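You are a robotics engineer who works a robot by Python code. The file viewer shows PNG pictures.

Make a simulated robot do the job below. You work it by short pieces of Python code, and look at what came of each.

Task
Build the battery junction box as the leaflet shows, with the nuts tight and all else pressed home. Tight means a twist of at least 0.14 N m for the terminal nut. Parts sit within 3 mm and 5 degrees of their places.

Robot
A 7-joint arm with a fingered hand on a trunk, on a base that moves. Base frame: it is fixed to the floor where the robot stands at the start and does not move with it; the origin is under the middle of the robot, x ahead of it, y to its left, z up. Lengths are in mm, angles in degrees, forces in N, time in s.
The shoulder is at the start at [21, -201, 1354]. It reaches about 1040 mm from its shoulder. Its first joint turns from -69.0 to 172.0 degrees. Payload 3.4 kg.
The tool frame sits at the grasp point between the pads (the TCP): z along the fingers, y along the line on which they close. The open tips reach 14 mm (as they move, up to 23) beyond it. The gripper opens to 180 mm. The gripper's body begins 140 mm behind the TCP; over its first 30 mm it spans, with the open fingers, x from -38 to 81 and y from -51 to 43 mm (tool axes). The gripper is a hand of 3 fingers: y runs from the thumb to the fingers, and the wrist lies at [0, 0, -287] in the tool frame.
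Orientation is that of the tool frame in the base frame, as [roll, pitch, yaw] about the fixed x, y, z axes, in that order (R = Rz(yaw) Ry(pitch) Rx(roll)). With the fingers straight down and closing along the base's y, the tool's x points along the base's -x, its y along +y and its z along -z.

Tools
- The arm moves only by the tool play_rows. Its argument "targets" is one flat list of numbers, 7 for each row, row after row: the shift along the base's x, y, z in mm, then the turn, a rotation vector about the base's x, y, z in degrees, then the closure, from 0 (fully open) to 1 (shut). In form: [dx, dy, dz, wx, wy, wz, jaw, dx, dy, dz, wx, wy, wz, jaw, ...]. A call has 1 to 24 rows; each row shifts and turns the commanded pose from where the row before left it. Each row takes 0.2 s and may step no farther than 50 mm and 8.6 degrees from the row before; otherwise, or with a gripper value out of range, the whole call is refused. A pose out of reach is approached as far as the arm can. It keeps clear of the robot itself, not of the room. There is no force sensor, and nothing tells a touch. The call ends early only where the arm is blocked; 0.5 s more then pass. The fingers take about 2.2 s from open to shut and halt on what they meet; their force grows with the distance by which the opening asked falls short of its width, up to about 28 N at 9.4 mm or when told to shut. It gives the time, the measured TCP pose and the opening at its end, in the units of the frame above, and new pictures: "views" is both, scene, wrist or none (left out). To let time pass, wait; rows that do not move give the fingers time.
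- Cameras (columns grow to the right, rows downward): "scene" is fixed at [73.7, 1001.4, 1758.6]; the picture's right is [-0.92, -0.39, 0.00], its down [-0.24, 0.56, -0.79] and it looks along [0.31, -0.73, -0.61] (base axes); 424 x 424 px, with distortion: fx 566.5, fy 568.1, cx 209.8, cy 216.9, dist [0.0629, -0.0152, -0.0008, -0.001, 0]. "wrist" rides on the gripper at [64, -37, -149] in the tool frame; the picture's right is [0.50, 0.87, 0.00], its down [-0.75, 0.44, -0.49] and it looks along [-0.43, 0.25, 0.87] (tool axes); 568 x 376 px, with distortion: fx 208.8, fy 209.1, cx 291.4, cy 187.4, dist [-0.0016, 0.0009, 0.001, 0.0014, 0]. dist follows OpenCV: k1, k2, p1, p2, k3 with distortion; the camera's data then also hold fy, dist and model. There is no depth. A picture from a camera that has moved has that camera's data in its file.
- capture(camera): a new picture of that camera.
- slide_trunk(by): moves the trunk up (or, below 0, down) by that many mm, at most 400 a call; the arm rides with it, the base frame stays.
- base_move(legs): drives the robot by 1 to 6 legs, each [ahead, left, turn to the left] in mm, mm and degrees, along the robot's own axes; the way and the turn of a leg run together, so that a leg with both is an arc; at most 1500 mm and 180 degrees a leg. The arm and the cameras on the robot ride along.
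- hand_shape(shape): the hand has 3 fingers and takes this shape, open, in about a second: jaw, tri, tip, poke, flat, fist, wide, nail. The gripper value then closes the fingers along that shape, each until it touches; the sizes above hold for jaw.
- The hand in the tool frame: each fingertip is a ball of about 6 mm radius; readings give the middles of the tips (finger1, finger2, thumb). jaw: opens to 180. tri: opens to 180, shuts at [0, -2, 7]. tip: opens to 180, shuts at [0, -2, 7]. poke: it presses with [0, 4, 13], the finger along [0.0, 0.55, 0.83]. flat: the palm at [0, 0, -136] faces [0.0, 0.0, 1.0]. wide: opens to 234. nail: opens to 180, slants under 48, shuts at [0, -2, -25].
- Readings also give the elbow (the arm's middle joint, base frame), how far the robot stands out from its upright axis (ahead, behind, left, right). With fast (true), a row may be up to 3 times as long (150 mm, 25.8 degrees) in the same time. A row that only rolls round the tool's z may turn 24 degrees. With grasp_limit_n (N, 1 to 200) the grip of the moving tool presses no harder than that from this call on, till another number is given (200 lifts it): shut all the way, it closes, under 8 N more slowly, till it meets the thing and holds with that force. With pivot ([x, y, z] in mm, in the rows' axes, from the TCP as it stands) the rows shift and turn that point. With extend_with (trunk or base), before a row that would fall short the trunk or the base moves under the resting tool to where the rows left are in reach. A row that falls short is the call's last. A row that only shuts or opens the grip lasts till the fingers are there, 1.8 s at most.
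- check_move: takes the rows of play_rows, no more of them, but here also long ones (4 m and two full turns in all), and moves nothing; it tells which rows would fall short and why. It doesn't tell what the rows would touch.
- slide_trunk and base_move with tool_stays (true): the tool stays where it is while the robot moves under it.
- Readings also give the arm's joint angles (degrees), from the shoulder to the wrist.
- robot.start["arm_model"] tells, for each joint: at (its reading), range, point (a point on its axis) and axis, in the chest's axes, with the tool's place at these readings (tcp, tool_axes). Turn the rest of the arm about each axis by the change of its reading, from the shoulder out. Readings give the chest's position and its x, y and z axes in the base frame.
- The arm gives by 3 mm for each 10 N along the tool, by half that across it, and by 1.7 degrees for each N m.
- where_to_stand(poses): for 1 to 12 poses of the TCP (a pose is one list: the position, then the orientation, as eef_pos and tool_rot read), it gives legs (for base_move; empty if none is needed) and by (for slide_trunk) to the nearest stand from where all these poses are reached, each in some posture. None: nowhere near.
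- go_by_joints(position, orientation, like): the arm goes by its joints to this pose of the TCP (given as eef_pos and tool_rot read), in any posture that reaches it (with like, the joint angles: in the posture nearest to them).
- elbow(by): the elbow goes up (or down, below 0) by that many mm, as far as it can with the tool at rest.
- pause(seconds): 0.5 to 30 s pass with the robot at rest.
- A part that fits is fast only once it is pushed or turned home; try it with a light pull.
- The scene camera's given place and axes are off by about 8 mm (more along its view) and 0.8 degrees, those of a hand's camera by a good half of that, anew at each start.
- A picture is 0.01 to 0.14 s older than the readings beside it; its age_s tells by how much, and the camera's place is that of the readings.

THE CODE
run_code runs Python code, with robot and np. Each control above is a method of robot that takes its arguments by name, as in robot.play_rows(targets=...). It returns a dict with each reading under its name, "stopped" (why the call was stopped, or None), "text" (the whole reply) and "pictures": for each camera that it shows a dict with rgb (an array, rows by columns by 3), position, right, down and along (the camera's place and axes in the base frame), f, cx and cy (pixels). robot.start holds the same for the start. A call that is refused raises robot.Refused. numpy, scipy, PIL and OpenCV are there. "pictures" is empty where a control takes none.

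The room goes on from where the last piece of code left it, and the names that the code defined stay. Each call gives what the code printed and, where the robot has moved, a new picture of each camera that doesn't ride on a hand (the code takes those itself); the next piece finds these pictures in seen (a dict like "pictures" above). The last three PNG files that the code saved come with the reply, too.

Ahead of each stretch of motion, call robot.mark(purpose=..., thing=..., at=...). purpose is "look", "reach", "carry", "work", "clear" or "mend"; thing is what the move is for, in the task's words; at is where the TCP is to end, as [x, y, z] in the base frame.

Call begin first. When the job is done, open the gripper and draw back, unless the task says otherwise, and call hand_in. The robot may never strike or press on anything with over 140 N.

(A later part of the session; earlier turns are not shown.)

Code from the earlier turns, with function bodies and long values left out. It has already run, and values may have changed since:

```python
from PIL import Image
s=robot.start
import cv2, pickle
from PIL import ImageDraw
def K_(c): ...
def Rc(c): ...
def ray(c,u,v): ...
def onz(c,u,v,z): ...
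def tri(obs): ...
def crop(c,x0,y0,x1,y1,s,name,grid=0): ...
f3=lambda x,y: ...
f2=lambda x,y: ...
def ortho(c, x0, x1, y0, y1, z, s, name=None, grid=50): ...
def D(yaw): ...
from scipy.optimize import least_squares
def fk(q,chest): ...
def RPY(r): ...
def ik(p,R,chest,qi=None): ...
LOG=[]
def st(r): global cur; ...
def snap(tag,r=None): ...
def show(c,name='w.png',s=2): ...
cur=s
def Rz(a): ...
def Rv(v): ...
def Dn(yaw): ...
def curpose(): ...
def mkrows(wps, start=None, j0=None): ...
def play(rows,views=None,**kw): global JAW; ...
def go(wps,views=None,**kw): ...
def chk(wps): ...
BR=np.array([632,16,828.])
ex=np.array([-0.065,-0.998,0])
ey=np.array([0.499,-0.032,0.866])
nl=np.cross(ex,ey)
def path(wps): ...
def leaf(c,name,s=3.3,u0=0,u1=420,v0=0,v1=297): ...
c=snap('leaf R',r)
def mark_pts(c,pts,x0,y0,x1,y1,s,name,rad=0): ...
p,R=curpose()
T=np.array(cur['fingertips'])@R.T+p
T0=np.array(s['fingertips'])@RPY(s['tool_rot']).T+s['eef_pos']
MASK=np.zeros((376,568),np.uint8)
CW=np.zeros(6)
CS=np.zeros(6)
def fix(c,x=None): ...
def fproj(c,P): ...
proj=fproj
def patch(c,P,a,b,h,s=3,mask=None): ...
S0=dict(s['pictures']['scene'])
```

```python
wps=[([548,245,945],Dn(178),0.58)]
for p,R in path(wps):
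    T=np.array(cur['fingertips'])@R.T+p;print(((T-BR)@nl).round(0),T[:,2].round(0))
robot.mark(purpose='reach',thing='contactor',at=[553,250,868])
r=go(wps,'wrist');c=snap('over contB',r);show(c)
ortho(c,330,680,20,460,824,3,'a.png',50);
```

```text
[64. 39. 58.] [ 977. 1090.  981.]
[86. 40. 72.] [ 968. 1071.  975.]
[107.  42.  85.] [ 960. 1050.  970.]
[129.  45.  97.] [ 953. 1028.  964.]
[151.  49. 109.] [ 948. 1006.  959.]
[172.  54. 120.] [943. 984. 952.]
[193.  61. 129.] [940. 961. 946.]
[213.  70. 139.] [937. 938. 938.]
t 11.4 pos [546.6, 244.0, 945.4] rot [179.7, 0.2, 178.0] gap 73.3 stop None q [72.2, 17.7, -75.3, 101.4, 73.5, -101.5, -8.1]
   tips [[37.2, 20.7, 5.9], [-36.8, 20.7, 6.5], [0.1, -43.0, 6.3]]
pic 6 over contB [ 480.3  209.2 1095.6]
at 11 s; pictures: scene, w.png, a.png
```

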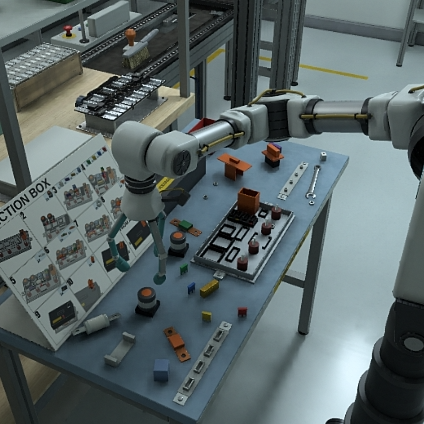

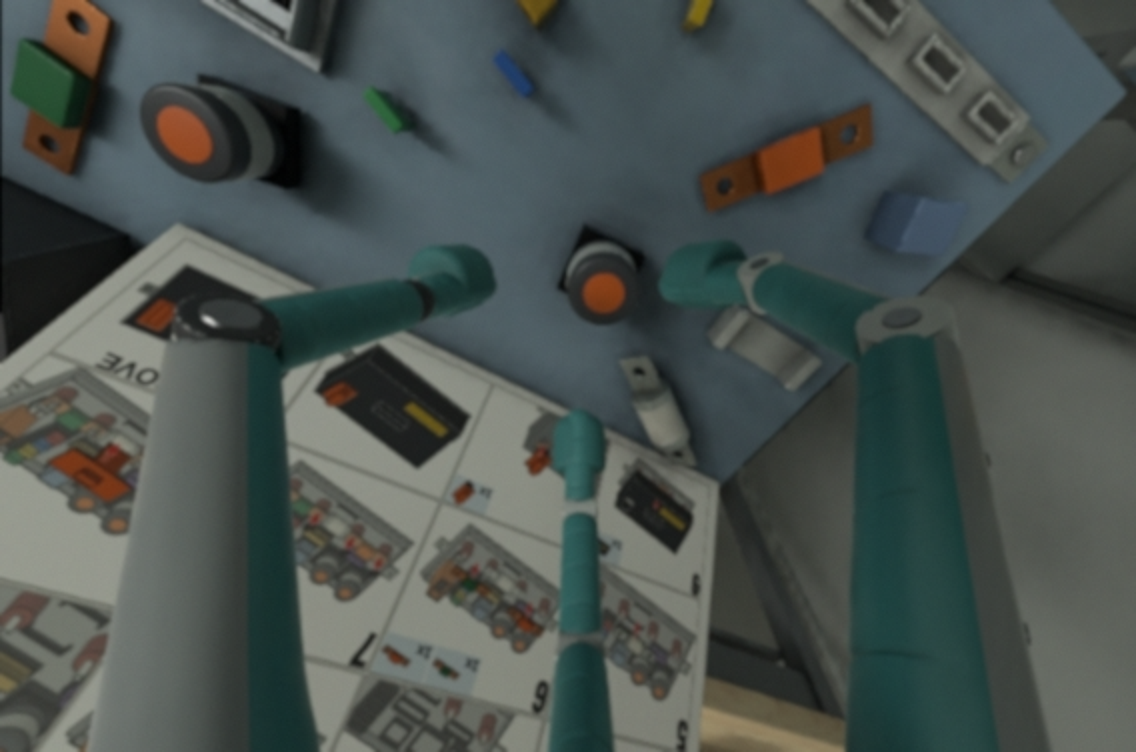

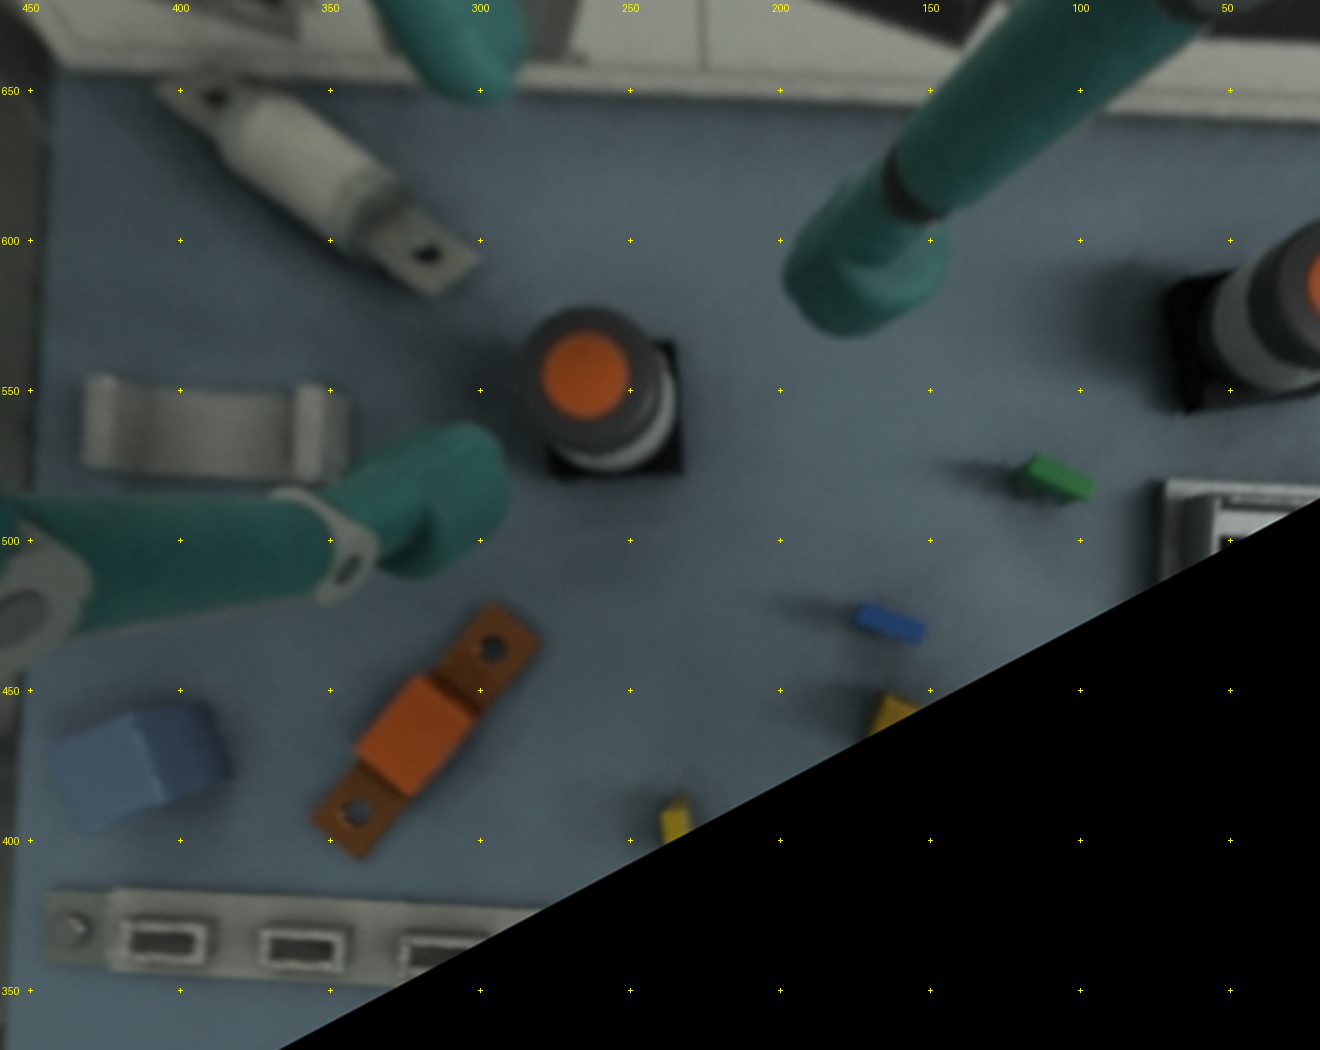

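```python
EX=np.array([1.,0,0]);EY=np.array([0,1.,0])
FE={}
def addf(n,P,h,a=EX,b=EY): FE[n]=dict(P=np.array(P,float),h=h,a=np.array(a),b=np.array(b))
addf('tabR',[419,-222,827],12);addf('tabL',[434,93,827],12);addf('hole1',[552,-32,826],11);addf('hole2',[619,-48,826],11)
addf('nut2',[594,-186,827],11);addf('nut3',[596,-258,827],11);addf('nut1',[312,-275,827],11)
addf('orA',[566,53,870],15);addf('orB',[543,255,870],15);addf('cube',[343,-524,844],9)
addf('stripb',[396,-277,827],12);addf('bh1',[464,296,826],12);addf('bh2',[410,341,826],12)
addf('ring',[341,-463,826],13);addf('open',[320,-307,826],15)
addf('pk1',[430,17,829],22);addf('pk2',[439,-70,829],22);addf('pk3',[479,-67,829],20);addf('pk4',[473,44,829],22);addf('pk5',[472,-14,829],22)
addf('pk6',[417,-172,829],15);addf('shunt',[590,-40,834],18);addf('bus',[436,318,834],20)
addf('slot1',[366,403,830],16);addf('slot2',[364,358,830],16)
addf('label',[683,-70,897],25);addf('label2',[678,-150,897],25);addf('lhole',[770,-265,897],28)
BL=BR-420*ex
for i,(u,v) in enumerate([(365,40),(260,40),(365,130),(260,130),(365,215),(260,215),(160,130),(60,130),(60,40),(160,215),(312,175),(210,175),(312,90),(210,90),(110,90)]):
    addf('lf%d'%i,BL+u*ex+v*ey,24,ex,ey)
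def prep(im):
    f=im.astype('f4');f=np.log(f+12)
    return cv2.GaussianBlur(f,(0,0),2)-cv2.GaussianBlur(f,(0,0),14)
def resol(c,P,a,b):
    uv=fproj(c,[P,P+a,P+b]);J=np.array([uv[1]-uv[0],uv[2]-uv[0]]);return np.linalg.svd(J)[1][1]
def match(F,cams,srch,thr=0.8,sc=3):
    P,a,b,h=F['P'],F['a'],F['b'],F['h'];ps={}
    for k,c in cams.items():
        m=MASK if (k!='S' and np.linalg.norm(c['tips'][2])>90) else None
        if patch(c,P,a,b,h*.8,1,m) is None: continue
        pa=patch(c,P,a,b,h+srch,sc)
        if pa is not None and resol(c,P,a,b)>.2: ps[k]=prep(pa)
    if len(ps)<2: return {}
    best=None;n=int(srch*sc)
    for ref in sorted(ps,key=lambda k:-resol(cams[k],P,a,b))[:3]:
        T=ps[ref][n:-n,n:-n];o={ref:(fproj(cams[ref],P)[0],1.)}
        for k in ps:
            if k==ref: continue
            M=cv2.matchTemplate(ps[k],T,cv2.TM_CCOEFF_NORMED);y,x=np.unravel_index(M.argmax(),M.shape)
            if M.max()<thr or min(x,y)==0 or max(x,y)==M.shape[0]-1: continue
            dx=.5*(M[y,x-1]-M[y,x+1])/(M[y,x-1]-2*M[y,x]+M[y,x+1]);dy=.5*(M[y-1,x]-M[y+1,x])/(M[y-1,x]-2*M[y,x]+M[y+1,x])
            o[k]=(fproj(cams[k],P+a*(x+dx-n)/sc+b*(y+dy-n)/sc)[0],M.max())
        if best is None or len(o)>len(best): best=o
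    return best if len(best)>1 else {}
def allcams():
    d={i:fix(c) for i,c in enumerate(LOG)};d['S']=fix(S0);return d
def ba(OB,verbose=True,pose_sd=(0.25,0.04)):
    global CW,CS
    names=[n for n in OB if len(OB[n])>1];keys=sorted({k for n in names for k in OB[n] if k!='S'})
    byc={k:([i for i,n in enumerate(names) if k in OB[n]],np.array([OB[n][k][0] for n in names if k in OB[n]])) for k in keys+['S']}
    nk=len(keys)
    def f(x,raw=False):
        P=x[12+6*nk:].reshape(-1,3);res=[];rr={}
        for j,k in enumerate(keys+['S']):
            idx,uv=byc[k]
            if not idx: continue
            c=fix(S0,x[6:12]) if k=='S' else fix(LOG[k],x[:6]+x[12+6*j:18+6*j])
            e=fproj(c,P[idx])-uv;res.append(e.ravel()/.3);rr[k]=(idx,e)
        if raw: return rr
        pr=np.r_[x[:3]/4,x[3:6]/.5,x[6:9]/8,x[9:12]/.8,(x[12:12+6*nk].reshape(-1,6)/np.repeat(pose_sd,3)).ravel()]
        return np.r_[np.concatenate(res),pr]
    x0=np.r_[CW,CS,np.zeros(6*nk),np.concatenate([FE[n]['P'] for n in names])]
    r=least_squares(f,x0,loss='soft_l1',f_scale=1.5,max_nfev=40)
    x=r.x;CW=x[:6].copy();CS=x[6:12].copy()
    for i,n in enumerate(names): FE[n]['P']=x[12+6*nk:].reshape(-1,3)[i].copy()
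    cov=np.linalg.pinv(r.jac.T@r.jac);sd=np.sqrt(np.diag(cov))
    print('CW',CW.round(2).tolist(),'sd',sd[:6].round(2).tolist());print('CS',CS.round(2).tolist())
    rr=f(x,True)
    if verbose:
        for i,n in enumerate(names):
            print(n,FE[n]['P'],' '.join('%s:%.1f'%(k,np.linalg.norm(rr[k][1][rr[k][0].index(i)])) for k in OB[n]))
    return x
# rough scene fix first
def fs(x): 
    c=fix(S0,x);return np.r_[(fproj(c,[FE[n]['P'] for n in ('cube','nut2','nut3','orA','orB','bh1','bh2','tabL','hole1')])-np.array([f3(*p) for p in [(970,461),(616,591),(647,551),(537,705),(439,877),(511,994),(551,1066),(657,822),(587,693)]])).ravel(),x[:3]/8,x[3:]/.8]
r_=least_squares(fs,np.zeros(6));CS=r_.x;print(CS,r_.fun)
for it,sr in enumerate((8,5,4)):
    cams=allcams();OB={n:match(F,cams,sr) for n,F in FE.items()};ba(OB,it==2)
```

```text
[-3.5  6.2 -7.7 -0.2  0.2 -0.8] [ 0.5 -0.3  0.5 -0.8 -0.6 -0.7 -1.9  1.2 -0.6  0.4 -0.1 -0.4  0.3 -0.5  0.9  0.5  1.   0.7 -0.4  0.8 -1.  -0.2  0.2 -0.9]
CW [-0.85, 2.91, 5.57, -0.36, 0.54, 0.21] sd [1.6, 0.98, 0.54, 0.11, 0.12, 0.08]
CS [0.89, 4.39, -10.88, -0.32, -0.2, -0.21]
CW [-0.33, 2.26, 5.86, -0.4, 0.51, 0.22] sd [1.5, 0.92, 0.51, 0.1, 0.11, 0.07]
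CS [1.44, 3.67, -12.47, -0.36, -0.22, -0.29]
CW [-0.7, 2.34, 5.92, -0.4, 0.53, 0.22] sd [1.51, 0.92, 0.52, 0.09, 0.11, 0.07]
CS [1.2, 3.98, -11.62, -0.34, -0.21, -0.27]
tabR [ 419.9 -218.6  825.9] 2:0.1 0:0.1 1:0.3 3:0.0
hole1 [554.7 -25.7 822.9] 2:0.0 0:0.0 1:0.0
hole2 [627.9 -41.8 821.4] 4:0.1 1:0.1 2:0.1 3:0.0
nut2 [ 600.4 -180.8  825.3] 4:0.1 3:0.1 S:0.1
nut1 [ 313.4 -271.6  828.1] 2:0.2 0:0.1 1:0.1
orA [570.6  54.2 872. ] 3:0.1 1:0.1 2:0.0 4:0.1
cube [ 345.1 -517.1  842.1] 2:0.1 0:0.0 1:0.1
stripb [ 403.  -273.2  821.6] 3:0.1 4:0.1
bh1 [470.6 299.5 825.6] 4:0.0 3:0.0
ring [ 341.6 -455.1  834. ] 2:0.0 1:0.0
open [ 322.5 -301.7  823.1] 2:0.1 0:0.1 1:0.1
pk1 [436.5  21.5 827.9] 4:0.2 1:0.2 2:0.2 3:0.1 S:0.2
pk2 [445.8 -65.4 827.7] 3:0.1 0:0.1 1:0.1 2:0.1 4:0.1 S:0.2
pk3 [485.  -64.  829.3] 3:0.1 0:0.1 1:0.1 2:0.1 4:0.1 S:0.1
pk4 [478.7  48.9 829.4] 3:0.4 1:0.1 2:0.3 4:0.2
pk5 [472.1 -12.6 830.6] 2:0.1 0:0.1 1:0.1 3:0.2 4:0.1
pk6 [ 418.5 -166.5  828.4] 2:0.2 0:0.4 1:0.4 3:0.3 4:0.3 S:0.2
label [696.6 -69.4 889.3] 4:0.1 S:0.1
label2 [ 690.8 -150.9  888.8] 4:0.0 3:0.0
lhole [ 784.5 -256.4  887.4] 3:0.1 1:0.1 2:0.1
lf0 [663.1  75.2 861.6] 3:0.0 2:0.2 4:0.2 S:0.1
lf1 [667.6 180.  859.5] 4:0.1 1:0.5 2:0.3 6:0.0 S:0.2
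lf2 [708.2  70.6 940.2] 3:0.1 1:0.1 2:0.1 4:0.1 5:0.1 S:0.0
lf3 [715.2 173.4 943.6] 4:0.1 2:0.1 5:0.1 S:0.1
lf4 [ 751.3   63.3 1017.2] 5:0.0 S:0.1
lf5 [ 757.   169.  1017.6] 5:0.0 S:0.0
lf6 [716.9 274.  939.3] 5:0.2 6:0.3 S:0.0
lf8 [678.3 377.2 863. ] 6:0.1 S:0.2
lf10 [734.9 119.5 982.8] 4:0.1 1:0.1 5:0.1 S:0.1
lf11 [735.4 223.6 976.3] 6:0.1 S:0.2
lf12 [691.4 124.9 906.1] 3:0.1 1:0.1 2:0.1 4:0.1 S:0.1
lf13 [694.2 227.1 902.6] 6:0.0 S:0.0
at 11 s; pictures: none, as the robot has not moved
```

```python
for n,P in dict(nut3=[601,-253,826],orB=[548,258,872],bh2=[415,345,824],bh1=[470,300,824],tabL=[440,97,825],slot1=[372,405,830],slot2=[370,360,830],hole1=[558,-26,823],shunt=[593,-34,832],bus=[442,322,832]).items(): FE[n]['P']=np.array(P,float)
for n in ('hole1','hole2','bh1','bh2','nut1','nut2','nut3'): FE[n]['h']=8
FE['orA']['h']=FE['orB']['h']=14
addf('fh1',[597,318,835],8)
def montage(names,name='a.png',h=16,sc=3):
    cams=allcams();ks=list(cams)[-14:];n=2*h*sc+1
    I=Image.new('RGB',(n*len(ks)+50,n*len(names)+12));d=ImageDraw.Draw(I)
    for j,k in enumerate(ks): d.text((50+j*n+40,0),str(k))
    for i,nm in enumerate(names):
        F=FE[nm];d.text((0,i*n+40),nm)
        for j,k in enumerate(ks):
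            pa=patch(cams[k],F['P'],-EY,-EX,h,sc)
            if pa is None: continue
            I.paste(Image.fromarray(pa),(50+j*n,12+i*n));x,y=50+j*n+h*sc,12+i*n+h*sc
            col=(0,255,0) if k in OB.get(nm,{}) else (255,0,0)
            d.line([(x-3,y),(x+3,y)],fill=col);d.line([(x,y-3),(x,y+3)],fill=col)
    I.save(name)
for it,sr in enumerate((6,4,3)):
    cams=allcams();OB={n:match(F,cams,sr,0.68) for n,F in FE.items()};ba(OB,it==2)
montage(['tabR','tabL','hole1','hole2','nut2','nut3','orA','orB','bh1','bh2','fh1','slot1','cube'])
```

```text
CW [-0.51, 2.1, 6.03, -0.43, 0.56, 0.24] sd [1.04, 0.74, 0.48, 0.08, 0.08, 0.06]
CS [3.37, 2.94, -12.41, -0.39, -0.29, -0.3]
CW [-0.43, 2.09, 6.02, -0.44, 0.55, 0.24] sd [1.03, 0.73, 0.48, 0.08, 0.08, 0.06]
CS [3.13, 3.8, -12.43, -0.36, -0.28, -0.28]
CW [-0.41, 2.04, 6.04, -0.44, 0.55, 0.24] sd [1.03, 0.73, 0.48, 0.08, 0.08, 0.06]
CS [3.21, 4.04, -12.63, -0.35, -0.29, -0.27]
tabR [ 420.7 -218.5  825.8] 3:0.1 0:0.2 1:0.2 2:0.1 4:0.2
tabL [440.3  99.2 823.6] 4:0.0 S:0.1
hole1 [554.4 -28.6 822.3] 2:0.1 0:0.1 1:0.0
hole2 [629.8 -40.6 820. ] 3:0.1 1:0.1 2:0.1 4:0.3 S:0.2
nut2 [ 601.5 -179.6  825.1] 4:0.1 3:0.1 S:0.1
nut3 [ 595.5 -253.8  828. ] 2:0.1 0:0.3 1:0.3 3:0.2
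nut1 [ 310.1 -273.4  828. ] 2:0.2 0:0.3 1:0.1
orA [570.1  55.6 872.1] 6:0.2 1:0.1 2:0.0 3:0.1 4:0.1 S:0.3
orB [547.3 258.5 872. ] 6:0.1 S:0.2
cube [ 342.2 -517.4  841.9] 2:0.1 0:0.1 1:0.1
stripb [ 403.6 -273.3  820.8] 3:0.0 4:0.1 S:0.2
bh1 [470.5 303.1 824.5] 4:0.2 3:0.2 6:0.1 S:0.0
ring [ 339.4 -456.1  832.3] 2:0.0 1:0.0
open [ 320.1 -302.5  822.7] 2:0.0 0:0.1 1:0.1
pk1 [437.   22.4 827.8] 4:0.2 1:0.1 2:0.2 3:0.2 S:0.1
pk2 [445.7 -64.5 827.3] 4:0.1 0:0.1 1:0.1 2:0.2 3:0.1 S:0.4
pk3 [485.1 -63.1 829.2] 4:0.1 0:0.1 1:0.2 2:0.1 3:0.1 S:0.2
pk4 [479.1  50.2 829.5] 4:0.1 1:0.2 2:0.3 3:0.4
pk5 [473.2 -10.8 830.1] 3:0.2 0:0.1 1:0.0 2:0.1 4:0.2 S:0.2
pk6 [ 418.9 -167.   828.3] 3:0.2 0:0.5 1:0.4 2:0.2 4:0.2 S:0.1
shunt [594.9 -31.4 828.6] 3:0.1 1:0.1 2:0.0
label [698.1 -68.4 889.2] 4:0.1 S:0.1
label2 [ 691.2 -150.5  888.8] 3:0.1 0:0.1 4:0.1 S:0.1
lhole [ 785.  -256.4  887.4] 3:0.1 1:0.1 2:0.1
lf0 [663.3  77.7 862.3] 4:0.2 1:0.2 2:0.3 3:0.1 S:0.2
lf1 [667.  180.8 859.4] 6:0.2 1:0.5 2:0.4 4:0.1 S:0.2
lf2 [708.6  72.  941.1] 4:0.1 1:0.1 2:0.0 3:0.0 5:0.1 S:0.0
lf3 [715.6 175.2 944.7] 4:0.1 1:0.0 2:0.0 5:0.0 S:0.0
lf4 [ 751.5   62.1 1016.9] 5:0.1 1:0.1 S:0.2
lf5 [ 757.   168.  1017.4] 5:0.0 1:0.1 S:0.1
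lf6 [716.3 274.5 937.7] 6:0.2 1:0.1 2:0.2 5:0.1 S:0.1
lf7 [721.3 372.8 938.6] 6:0.0 S:0.0
lf8 [678.1 377.8 862.4] 6:0.1 S:0.2
lf10 [734.6 118.5 982.6] 5:0.1 1:0.1 4:0.1 S:0.1
lf11 [734.9 224.1 975.1] 6:0.0 S:0.1
lf12 [691.8 127.1 907. ] 4:0.1 1:0.0 2:0.2 3:0.1 S:0.1
lf13 [693.7 227.4 900.7] 6:0.2 1:0.2 2:0.2 S:0.1
at 11 s; pictures: a.png
```

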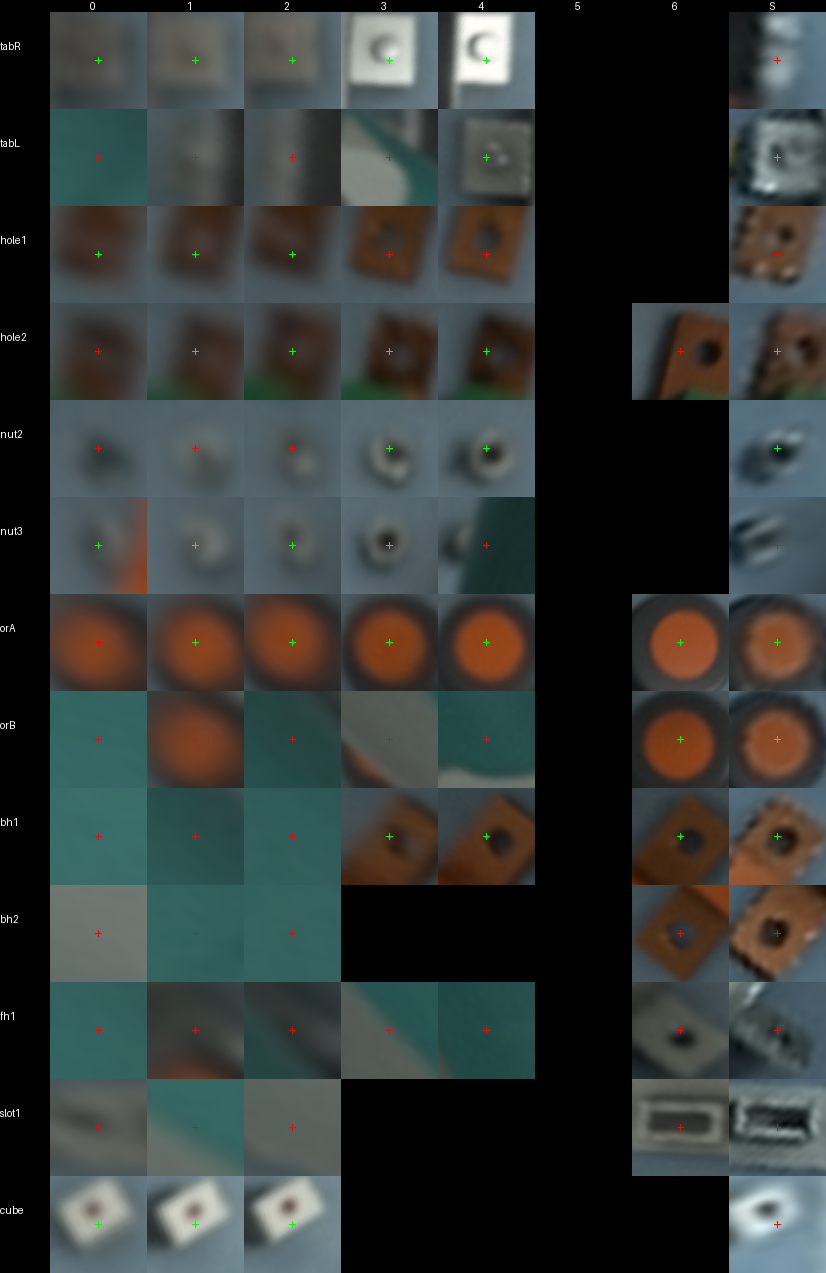

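```python
def orth2(c,O,yaw,u0,u1,v0,v1,z,s,name=None,grid=10,polys=(),gain=1.0,gamma=1.0):
    # local frame: u ahead (image up), v left (image left)
    a=Rz(yaw)@EX;b=Rz(yaw)@EY
    H=int((u1-u0)*s);Wd=int((v1-v0)*s)
    U,V=np.meshgrid(u1-(np.arange(H)+.5)/s,v1-(np.arange(Wd)+.5)/s,indexing='ij')
    P=np.array([O[0],O[1],z])+U.reshape(-1,1)*a+V.reshape(-1,1)*b
    uv=fproj(c,P).astype('f4');uv[((P-c['position'])@c['along'])<5]=-10
    im=cv2.remap(c['rgb'],uv[:,0].reshape(H,Wd),uv[:,1].reshape(H,Wd),cv2.INTER_CUBIC)
    if name is None: return im
    im=np.clip(255*(im/255.)**gamma*gain,0,255).astype('u1')
    I=Image.fromarray(im);d=ImageDraw.Draw(I)
    if grid:
        gx=range(int(np.ceil(u0/grid)*grid),int(u1)+1,grid);gy=range(int(np.ceil(v0/grid)*grid),int(v1)+1,grid)
        for X_ in gx:
            d.text((2,(u1-X_)*s-5),str(X_),fill=(255,255,0))
            for Y_ in gy: d.rectangle([(v1-Y_)*s-1,(u1-X_)*s-1,(v1-Y_)*s,(u1-X_)*s],fill=(255,255,0))
        for Y_ in gy: d.text(((v1-Y_)*s-8,2),str(Y_),fill=(255,255,0))
    C=c['position']
    for pl in polys:
        col=(255,0,0)
        if isinstance(pl,tuple): pl,col=pl
        pl=np.array(pl,float);Q=C+(pl-C)*((z-C[2])/(pl[:,2]-C[2]))[:,None]-np.array([O[0],O[1],z])
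        d.line([((v1-q@b)*s,(u1-q@a)*s) for q in Q],fill=col)
    if name=='ret': return I
    I.save(name)
PO=np.array([431.,-60.]);PY=-2.4
orth2(fix(LOG[3]),PO,PY,-90,95,-165,160,827,4.2,'a.png',10,gamma=.7)
orth2(fix(LOG[4]),PO,PY,-90,95,-165,160,827,4.2,'b.png',10,gamma=.7)
orth2(fix(S0),PO,PY,-90,95,-165,160,827,4.2,'c.png',10,gamma=.7)
```

```text
at 11 s; pictures: a.png, b.png, c.png
```

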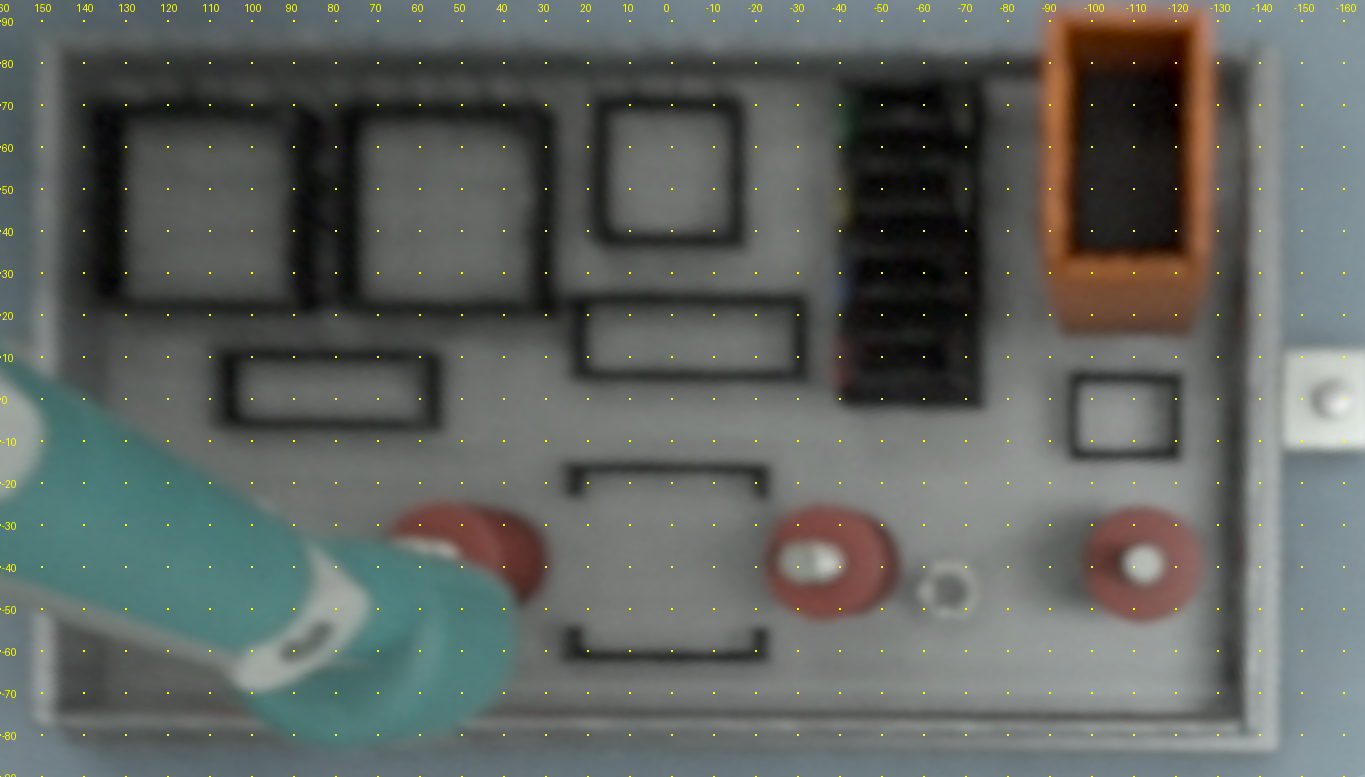

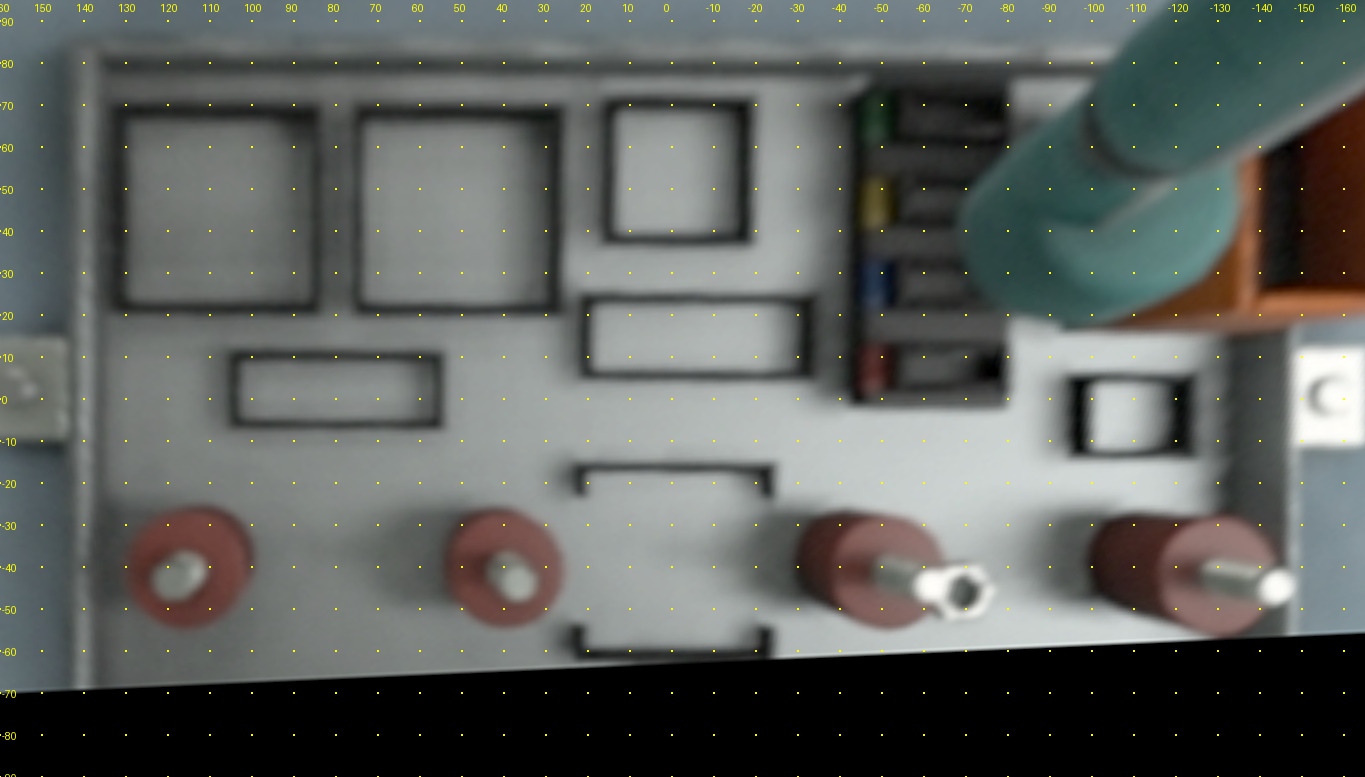

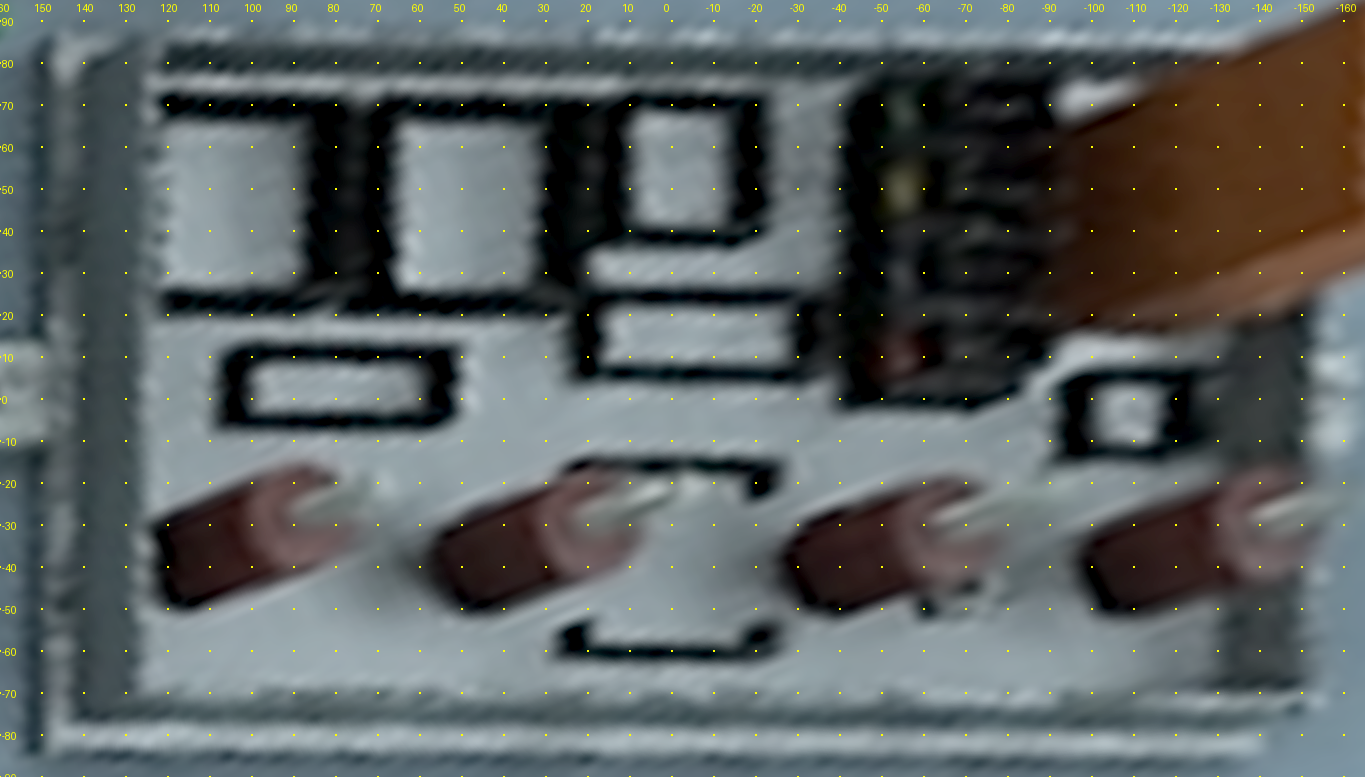

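```python
def box(c,sz,R=np.eye(3),O=np.zeros(3),lab='b'):
    # c: (x,y,z0) local bottom centre ; sz ; returns a convex solid
    x,y,z=c;a,b,h=sz[0]/2,sz[1]/2,sz[2]
    V=np.array([[x+i*a,y+j*b,z+k*h] for k in (0,1) for i,j in ((-1,-1),(1,-1),(1,1),(-1,1))])@R.T+O
    return dict(V=V,F=[([4,5,6,7],lab+'t'),([3,2,1,0],lab+'u'),([0,1,5,4],lab+'1'),([1,2,6,5],lab+'2'),([2,3,7,6],lab+'3'),([3,0,4,7],lab+'4')])
def cyl(c,d,h,R=np.eye(3),O=np.zeros(3),lab='c',n=24,ph=0,grp=4):
    t=np.arange(n)*2*np.pi/n+np.radians(ph)
    V=np.array([[c[0]+d/2*np.cos(a),c[1]+d/2*np.sin(a),c[2]+k*h] for k in (0,1) for a in t])@R.T+O
    return dict(V=V,F=[(list(range(n,2*n)),lab+'t'),(list(range(n-1,-1,-1)),lab+'u')]+[([i,(i+1)%n,n+(i+1)%n,n+i],lab+'s%d'%(i//grp)) for i in range(n)])
def flat(pts,lab):
    return dict(V=np.array(pts,float),F=[(list(range(len(pts))),lab)],two=True)
def visfaces(c,so):
    V=so['V'];out=[]
    for f,l in so['F']:
        nrm=np.cross(V[f[1]]-V[f[0]],V[f[2]]-V[f[1]])
        if so.get('two') or nrm@(c['position']-V[f[0]])>0: out.append((f,l))
    return out
SS=3
def cover(uv,H,W):
    x0,y0=np.maximum(np.floor(uv.min(0))-1,0).astype(int);x1,y1=np.minimum(np.ceil(uv.max(0))+2,[W,H]).astype(int)
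    if x1<=x0 or y1<=y0: return None
    e=np.roll(uv,-1,0)-uv;L=np.linalg.norm(e,axis=1)+1e-9;sg=np.sign((uv[:,0]*np.roll(uv[:,1],-1)-uv[:,1]*np.roll(uv[:,0],-1)).sum())
    X=np.arange(x0,x1,dtype='f4')[None,:];Y=np.arange(y0,y1,dtype='f4')[:,None];m=np.ones((y1-y0,x1-x0),'f4')
    many=len(uv)>6
    for i in range(len(uv)):
        if L[i]<1e-4: continue
        d=np.clip(np.float32(sg*e[i,0]/L[i])*(Y-np.float32(uv[i,1]))-np.float32(sg*e[i,1]/L[i])*(X-np.float32(uv[i,0]))+.5,0,1)
        m=np.minimum(m,d)
    return (slice(y0,y1),slice(x0,x1)),m
def render(c,solids,roi,sig):
    x0,y0,x1,y1=roi;H,W=(y1-y0)*SS,(x1-x0)*SS;Ls={}
    for so in solids:   # in painting order
        uv=(fproj(c,so['V'])-[x0-.5,y0-.5])*SS-.5
        tot=np.zeros((H,W),'f4');new={}
        for f,l in visfaces(c,so):
            r=cover(uv[f],H,W)
            if r is None: continue
            new.setdefault(l,np.zeros((H,W),'f4'))[r[0]]+=r[1];tot[r[0]]+=r[1]
        k=1-np.minimum(tot,1);nn=1/np.maximum(tot,1)
        for l in Ls: Ls[l]*=k
        for l in new: Ls[l]=Ls.get(l,0)+new[l]*nn
    return {l:cv2.resize(cv2.GaussianBlur(m,(0,0),sig*SS),(x1-x0,y1-y0),interpolation=cv2.INTER_AREA) for l,m in Ls.items()}
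def teal(c,dil=2):
    f=c['rgb'].astype('f4')+3;r,g,b=f[...,0],f[...,1],f[...,2]
    m=((g>1.35*r)&(b>.82*g)&(b<1.1*g)&(g>22)).astype('u1');m=cv2.morphologyEx(m,cv2.MORPH_OPEN,np.ones((3,3),'u1'))
    return cv2.dilate(m,cv2.getStructuringElement(cv2.MORPH_ELLIPSE,(2*dil+1,2*dil+1)))
def mfit(views,model,p0,free,pad=4,name='a.png',prior=None,zoom=None,excl={},quiet=False,nfev=14):
    p=dict(p0);info=[]
    for vi,c in enumerate(views):
        wr=c['rgb'].shape[1]==568;so=model(p,c);uv=np.concatenate([fproj(c,s_['V']) for s_ in so]);H,W=c['rgb'].shape[:2]
        x0,y0=np.maximum(np.floor(uv.min(0))-pad-2,0).astype(int);x1,y1=np.minimum(np.ceil(uv.max(0))+pad+3,[W,H]).astype(int)
        roi=(x0,y0,x1,y1);sig=SIGW if wr else .45
        tot=sum(v for l,v in render(c,so,roi,sig).items())
        m=cv2.dilate((tot>.4).astype('u1'),cv2.getStructuringElement(cv2.MORPH_ELLIPSE,(2*pad+1,2*pad+1)))>0
        m&=teal(c)[y0:y1,x0:x1]==0
        for poly in excl.get(vi,[]):
            e=np.zeros((H,W),'u1');cv2.fillPoly(e,[np.array(poly).round().astype(np.int32)],1);m&=e[y0:y1,x0:x1]==0
        yy,xx=np.nonzero(m);xx=(xx-xx.mean())/30;yy=(yy-yy.mean())/30
        info.append((c,roi,sig,m,np.stack([np.ones_like(xx),xx,yy,xx*yy,xx*xx,yy*yy],1),c['rgb'][y0:y1,x0:x1][m].astype(float)))
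    def ev(p,full=False):
        res=[];ims=[]
        for c,roi,sig,m,B,Y in info:
            Ls=render(c,model(p,c),roi,sig);A=np.stack([v[m] for v in Ls.values()],1);bg=1-A.sum(1,keepdims=True)
            A=np.c_[A,B*bg];mu=Y.mean(0);co=np.linalg.solve(A.T@A+.02*np.eye(A.shape[1]),A.T@(Y-mu));e=A@co+mu-Y
            res.append(e.ravel()/6);ims.append(A@co+mu)
        if prior: res.append(np.array([(p[k]-v[0])/v[1]*5 for k,v in prior.items()]))
        return ims if full else np.concatenate(res)
    def f(x): return ev({**p,**dict(zip(free,x))})
    def jac(x):
        return np.stack([(f(x+.15*e)-f(x-.15*e))/.3 for e in np.eye(len(x))],1)
    if free:
        x00=np.array([p[k] for k in free],float)
        r=least_squares(lambda d:f(x00+d),np.zeros(len(free)),lambda d:jac(x00+d),loss='soft_l1',f_scale=1.5,max_nfev=nfev,xtol=1e-3,ftol=1e-4)
        p.update(zip(free,x00+r.x));sd=np.sqrt(np.diag(np.linalg.pinv(r.jac.T@r.jac)))*4
        if not quiet: print(' '.join('%s=%.2f(%.2f)'%(k,p[k],e) for k,e in zip(free,sd)),'rms %.1f'%(6*np.sqrt(np.mean(r.fun**2))))
    if name:
        tiles=[]
        for (c,roi,sig,m,B,Y),im in zip(info,ev(p,True)):
            x0,y0,x1,y1=roi;z=zoom or max(2,int(min(420,1500/len(views))/max(x1-x0,y1-y0)));a=c['rgb'][y0:y1,x0:x1];b=a//3;b[m]=np.clip(im,0,255)
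            g=lambda a:Image.fromarray((255*(a/255.)**.7).astype('u1')).resize(((x1-x0)*z,(y1-y0)*z),Image.BICUBIC)
            I=g(a);d=ImageDraw.Draw(I)
            for so in model(p,c):
                uv=(fproj(c,so['V'])-[x0-.5,y0-.5])*z
                for f_,l in visfaces(c,so):
                    if len(so['V'])>20 and len(f_)==4: continue
                    d.line([tuple(q) for q in uv[f_+f_[:1]]],fill=(255,255,0))
            tiles.append((g(a),I,g(b)))
        T=Image.new('RGB',(sum(t[0].width+4 for t in tiles),3*max(t[0].height for t in tiles)));x=0
        for t in tiles:
            for i in range(3): T.paste(t[i],(x,i*T.height//3))
            x+=t[0].width+4
        T.save(name)
    return p
SIGW=.95;ZT=820.
def pose(p): return Rz(p['yaw'])@Rv([p.get('rx',0),p.get('ry',0),0]),np.array([p['x'],p['y'],p['z']])
def m_cont(p,c):
    R,O=pose(p)
    return [box((0,0,0),(p['a'],p['b'],p['h0']),R,O,'b'),cyl((0,0,p['h0']),p['d'],p['h1']-p['h0'],R,O,'c0'),cyl((0,0,p['h1']),p['d']+.4,p['h2']-p['h1'],R,O,'c1'),cyl((0,0,p['h2']),p['d'],p['h']-p['h2'],R,O,'c2'),cyl((0,0,p['h']),p['do'],.5,R,O,'o',grp=24)]
cA=dict(x=569,y=55,z=ZT,yaw=6,a=44,b=44,h0=8,h1=18,h2=38,h=52,d=38,do=23)
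import time;t0=time.time()
cA=mfit([fix(LOG[3]),fix(LOG[4]),fix(LOG[6]),fix(S0)],m_cont,cA,list(cA));print(time.time()-t0)
```

```text
x=568.93(0.05) y=54.78(0.06) z=819.20(0.25) yaw=6.78(0.23) a=39.66(0.22) b=43.85(0.20) h0=13.47(0.39) h1=22.87(0.31) h2=39.62(0.41) h=52.33(0.26) d=38.68(0.10) do=22.84(0.13) rms 8.3
24.9181866645813
at 11 s; pictures: a.png
```

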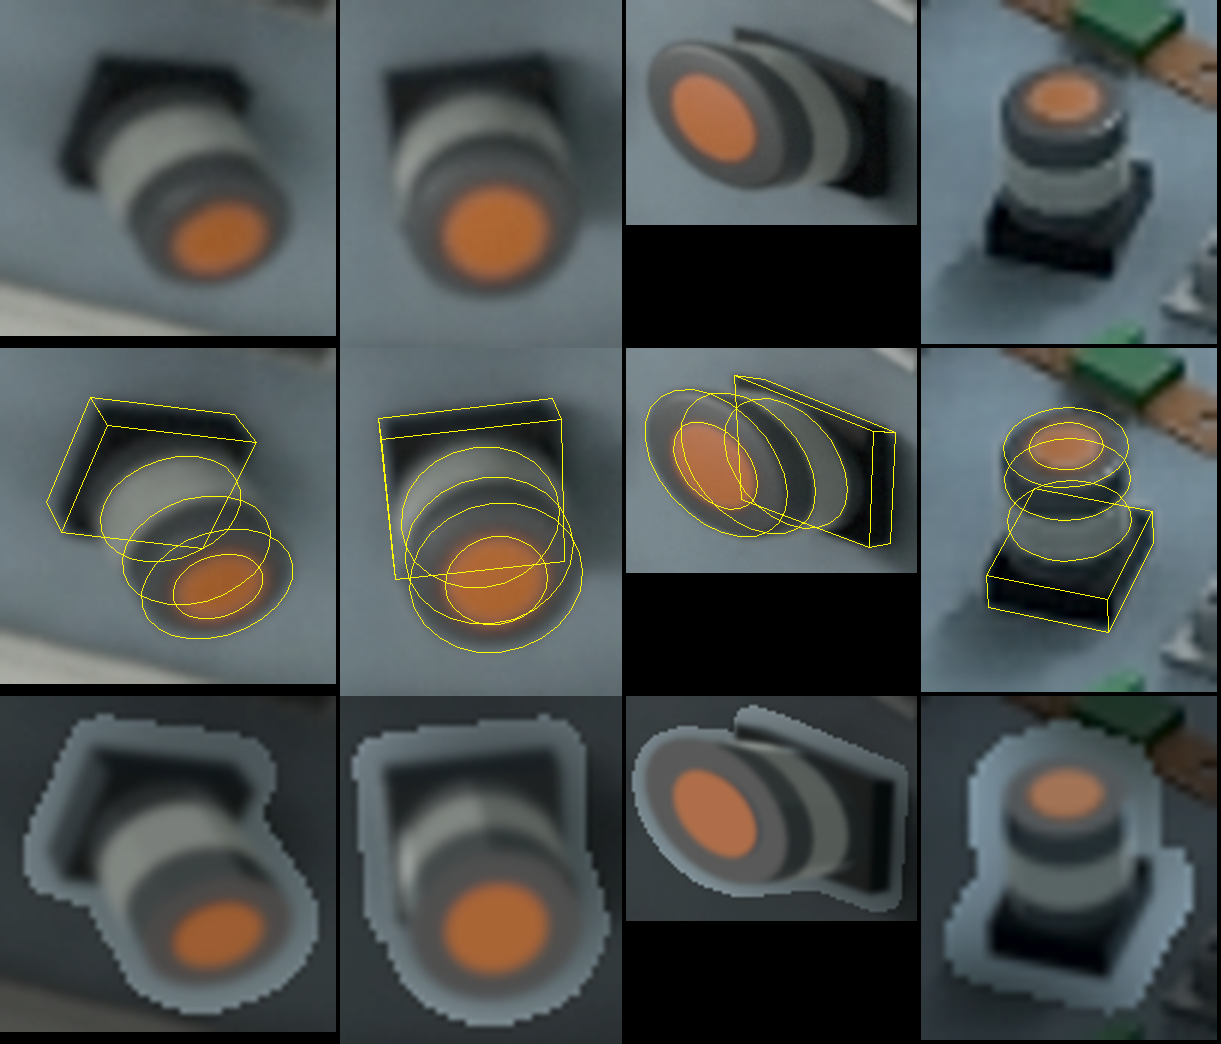

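```python
def one(so,lab):
    so['F']=[(f,lab) for f,l in so['F']];return so
def m_cont(p,c):
    R,O=pose(p)
    return [one(box((0,0,0),(p['a'],p['b'],p['h0']),R,O),'k'),one(cyl((0,0,p['h0']),p['d'],p['h1']-p['h0'],R,O),'c0'),cyl((0,0,p['h1']),p['d']+.4,p['h2']-p['h1'],R,O,'c1',grp=6),cyl((0,0,p['h2']),p['d'],p['h']-p['h2'],R,O,'c2',grp=6),one(cyl((0,0,p['h']),p['do'],.5,R,O),'o')]
# edge profile of a dark/bright edge: is the blur symmetric in the coded values?
c=fix(LOG[3]);im=orth2(c,PO,PY,-8,8,-175,-135,823,4)
print(im[...,1].mean(0).round(0)[::2])
cA.update(a=44,b=44,h0=9,z=820,h=51.5,h1=22,h2=39)
cA=mfit([fix(LOG[3]),fix(LOG[4]),fix(LOG[6]),fix(S0)],m_cont,cA,['x','y','z','yaw','a','b','h0','h'],name='b.png')
cB=dict(cA,x=546,y=258,yaw=3)
cB=mfit([fix(LOG[6]),fix(S0)],m_cont,cB,['x','y','yaw','a','b'])
```

```text
[ 36.  40.  46.  54.  66.  78.  91. 101. 110. 115. 119. 122. 125. 129. 132. 134. 133. 131. 127. 124. 125. 131. 142. 154. 166. 174. 179. 181. 181. 180. 180.
 179. 178. 175. 172. 168. 162. 158. 155. 154. 156. 158. 162. 167. 171. 176. 181. 186. 192. 196. 199. 201. 203. 204. 205. 206. 208. 210. 212. 213. 213. 209.
 202. 191. 177. 160. 143. 130. 120. 116. 114. 115. 117. 118. 119. 120. 121. 122. 123. 124.]
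x=568.83(0.05) y=54.94(0.06) z=819.66(0.14) yaw=6.87(0.27) a=38.98(0.17) b=41.84(0.25) h0=14.19(0.31) h=52.25(0.16) rms 9.3
x=545.46(0.07) y=258.80(0.08) yaw=3.31(0.43) a=40.49(0.32) b=41.11(0.33) rms 7.3
at 11 s; pictures: b.png, a.png
```

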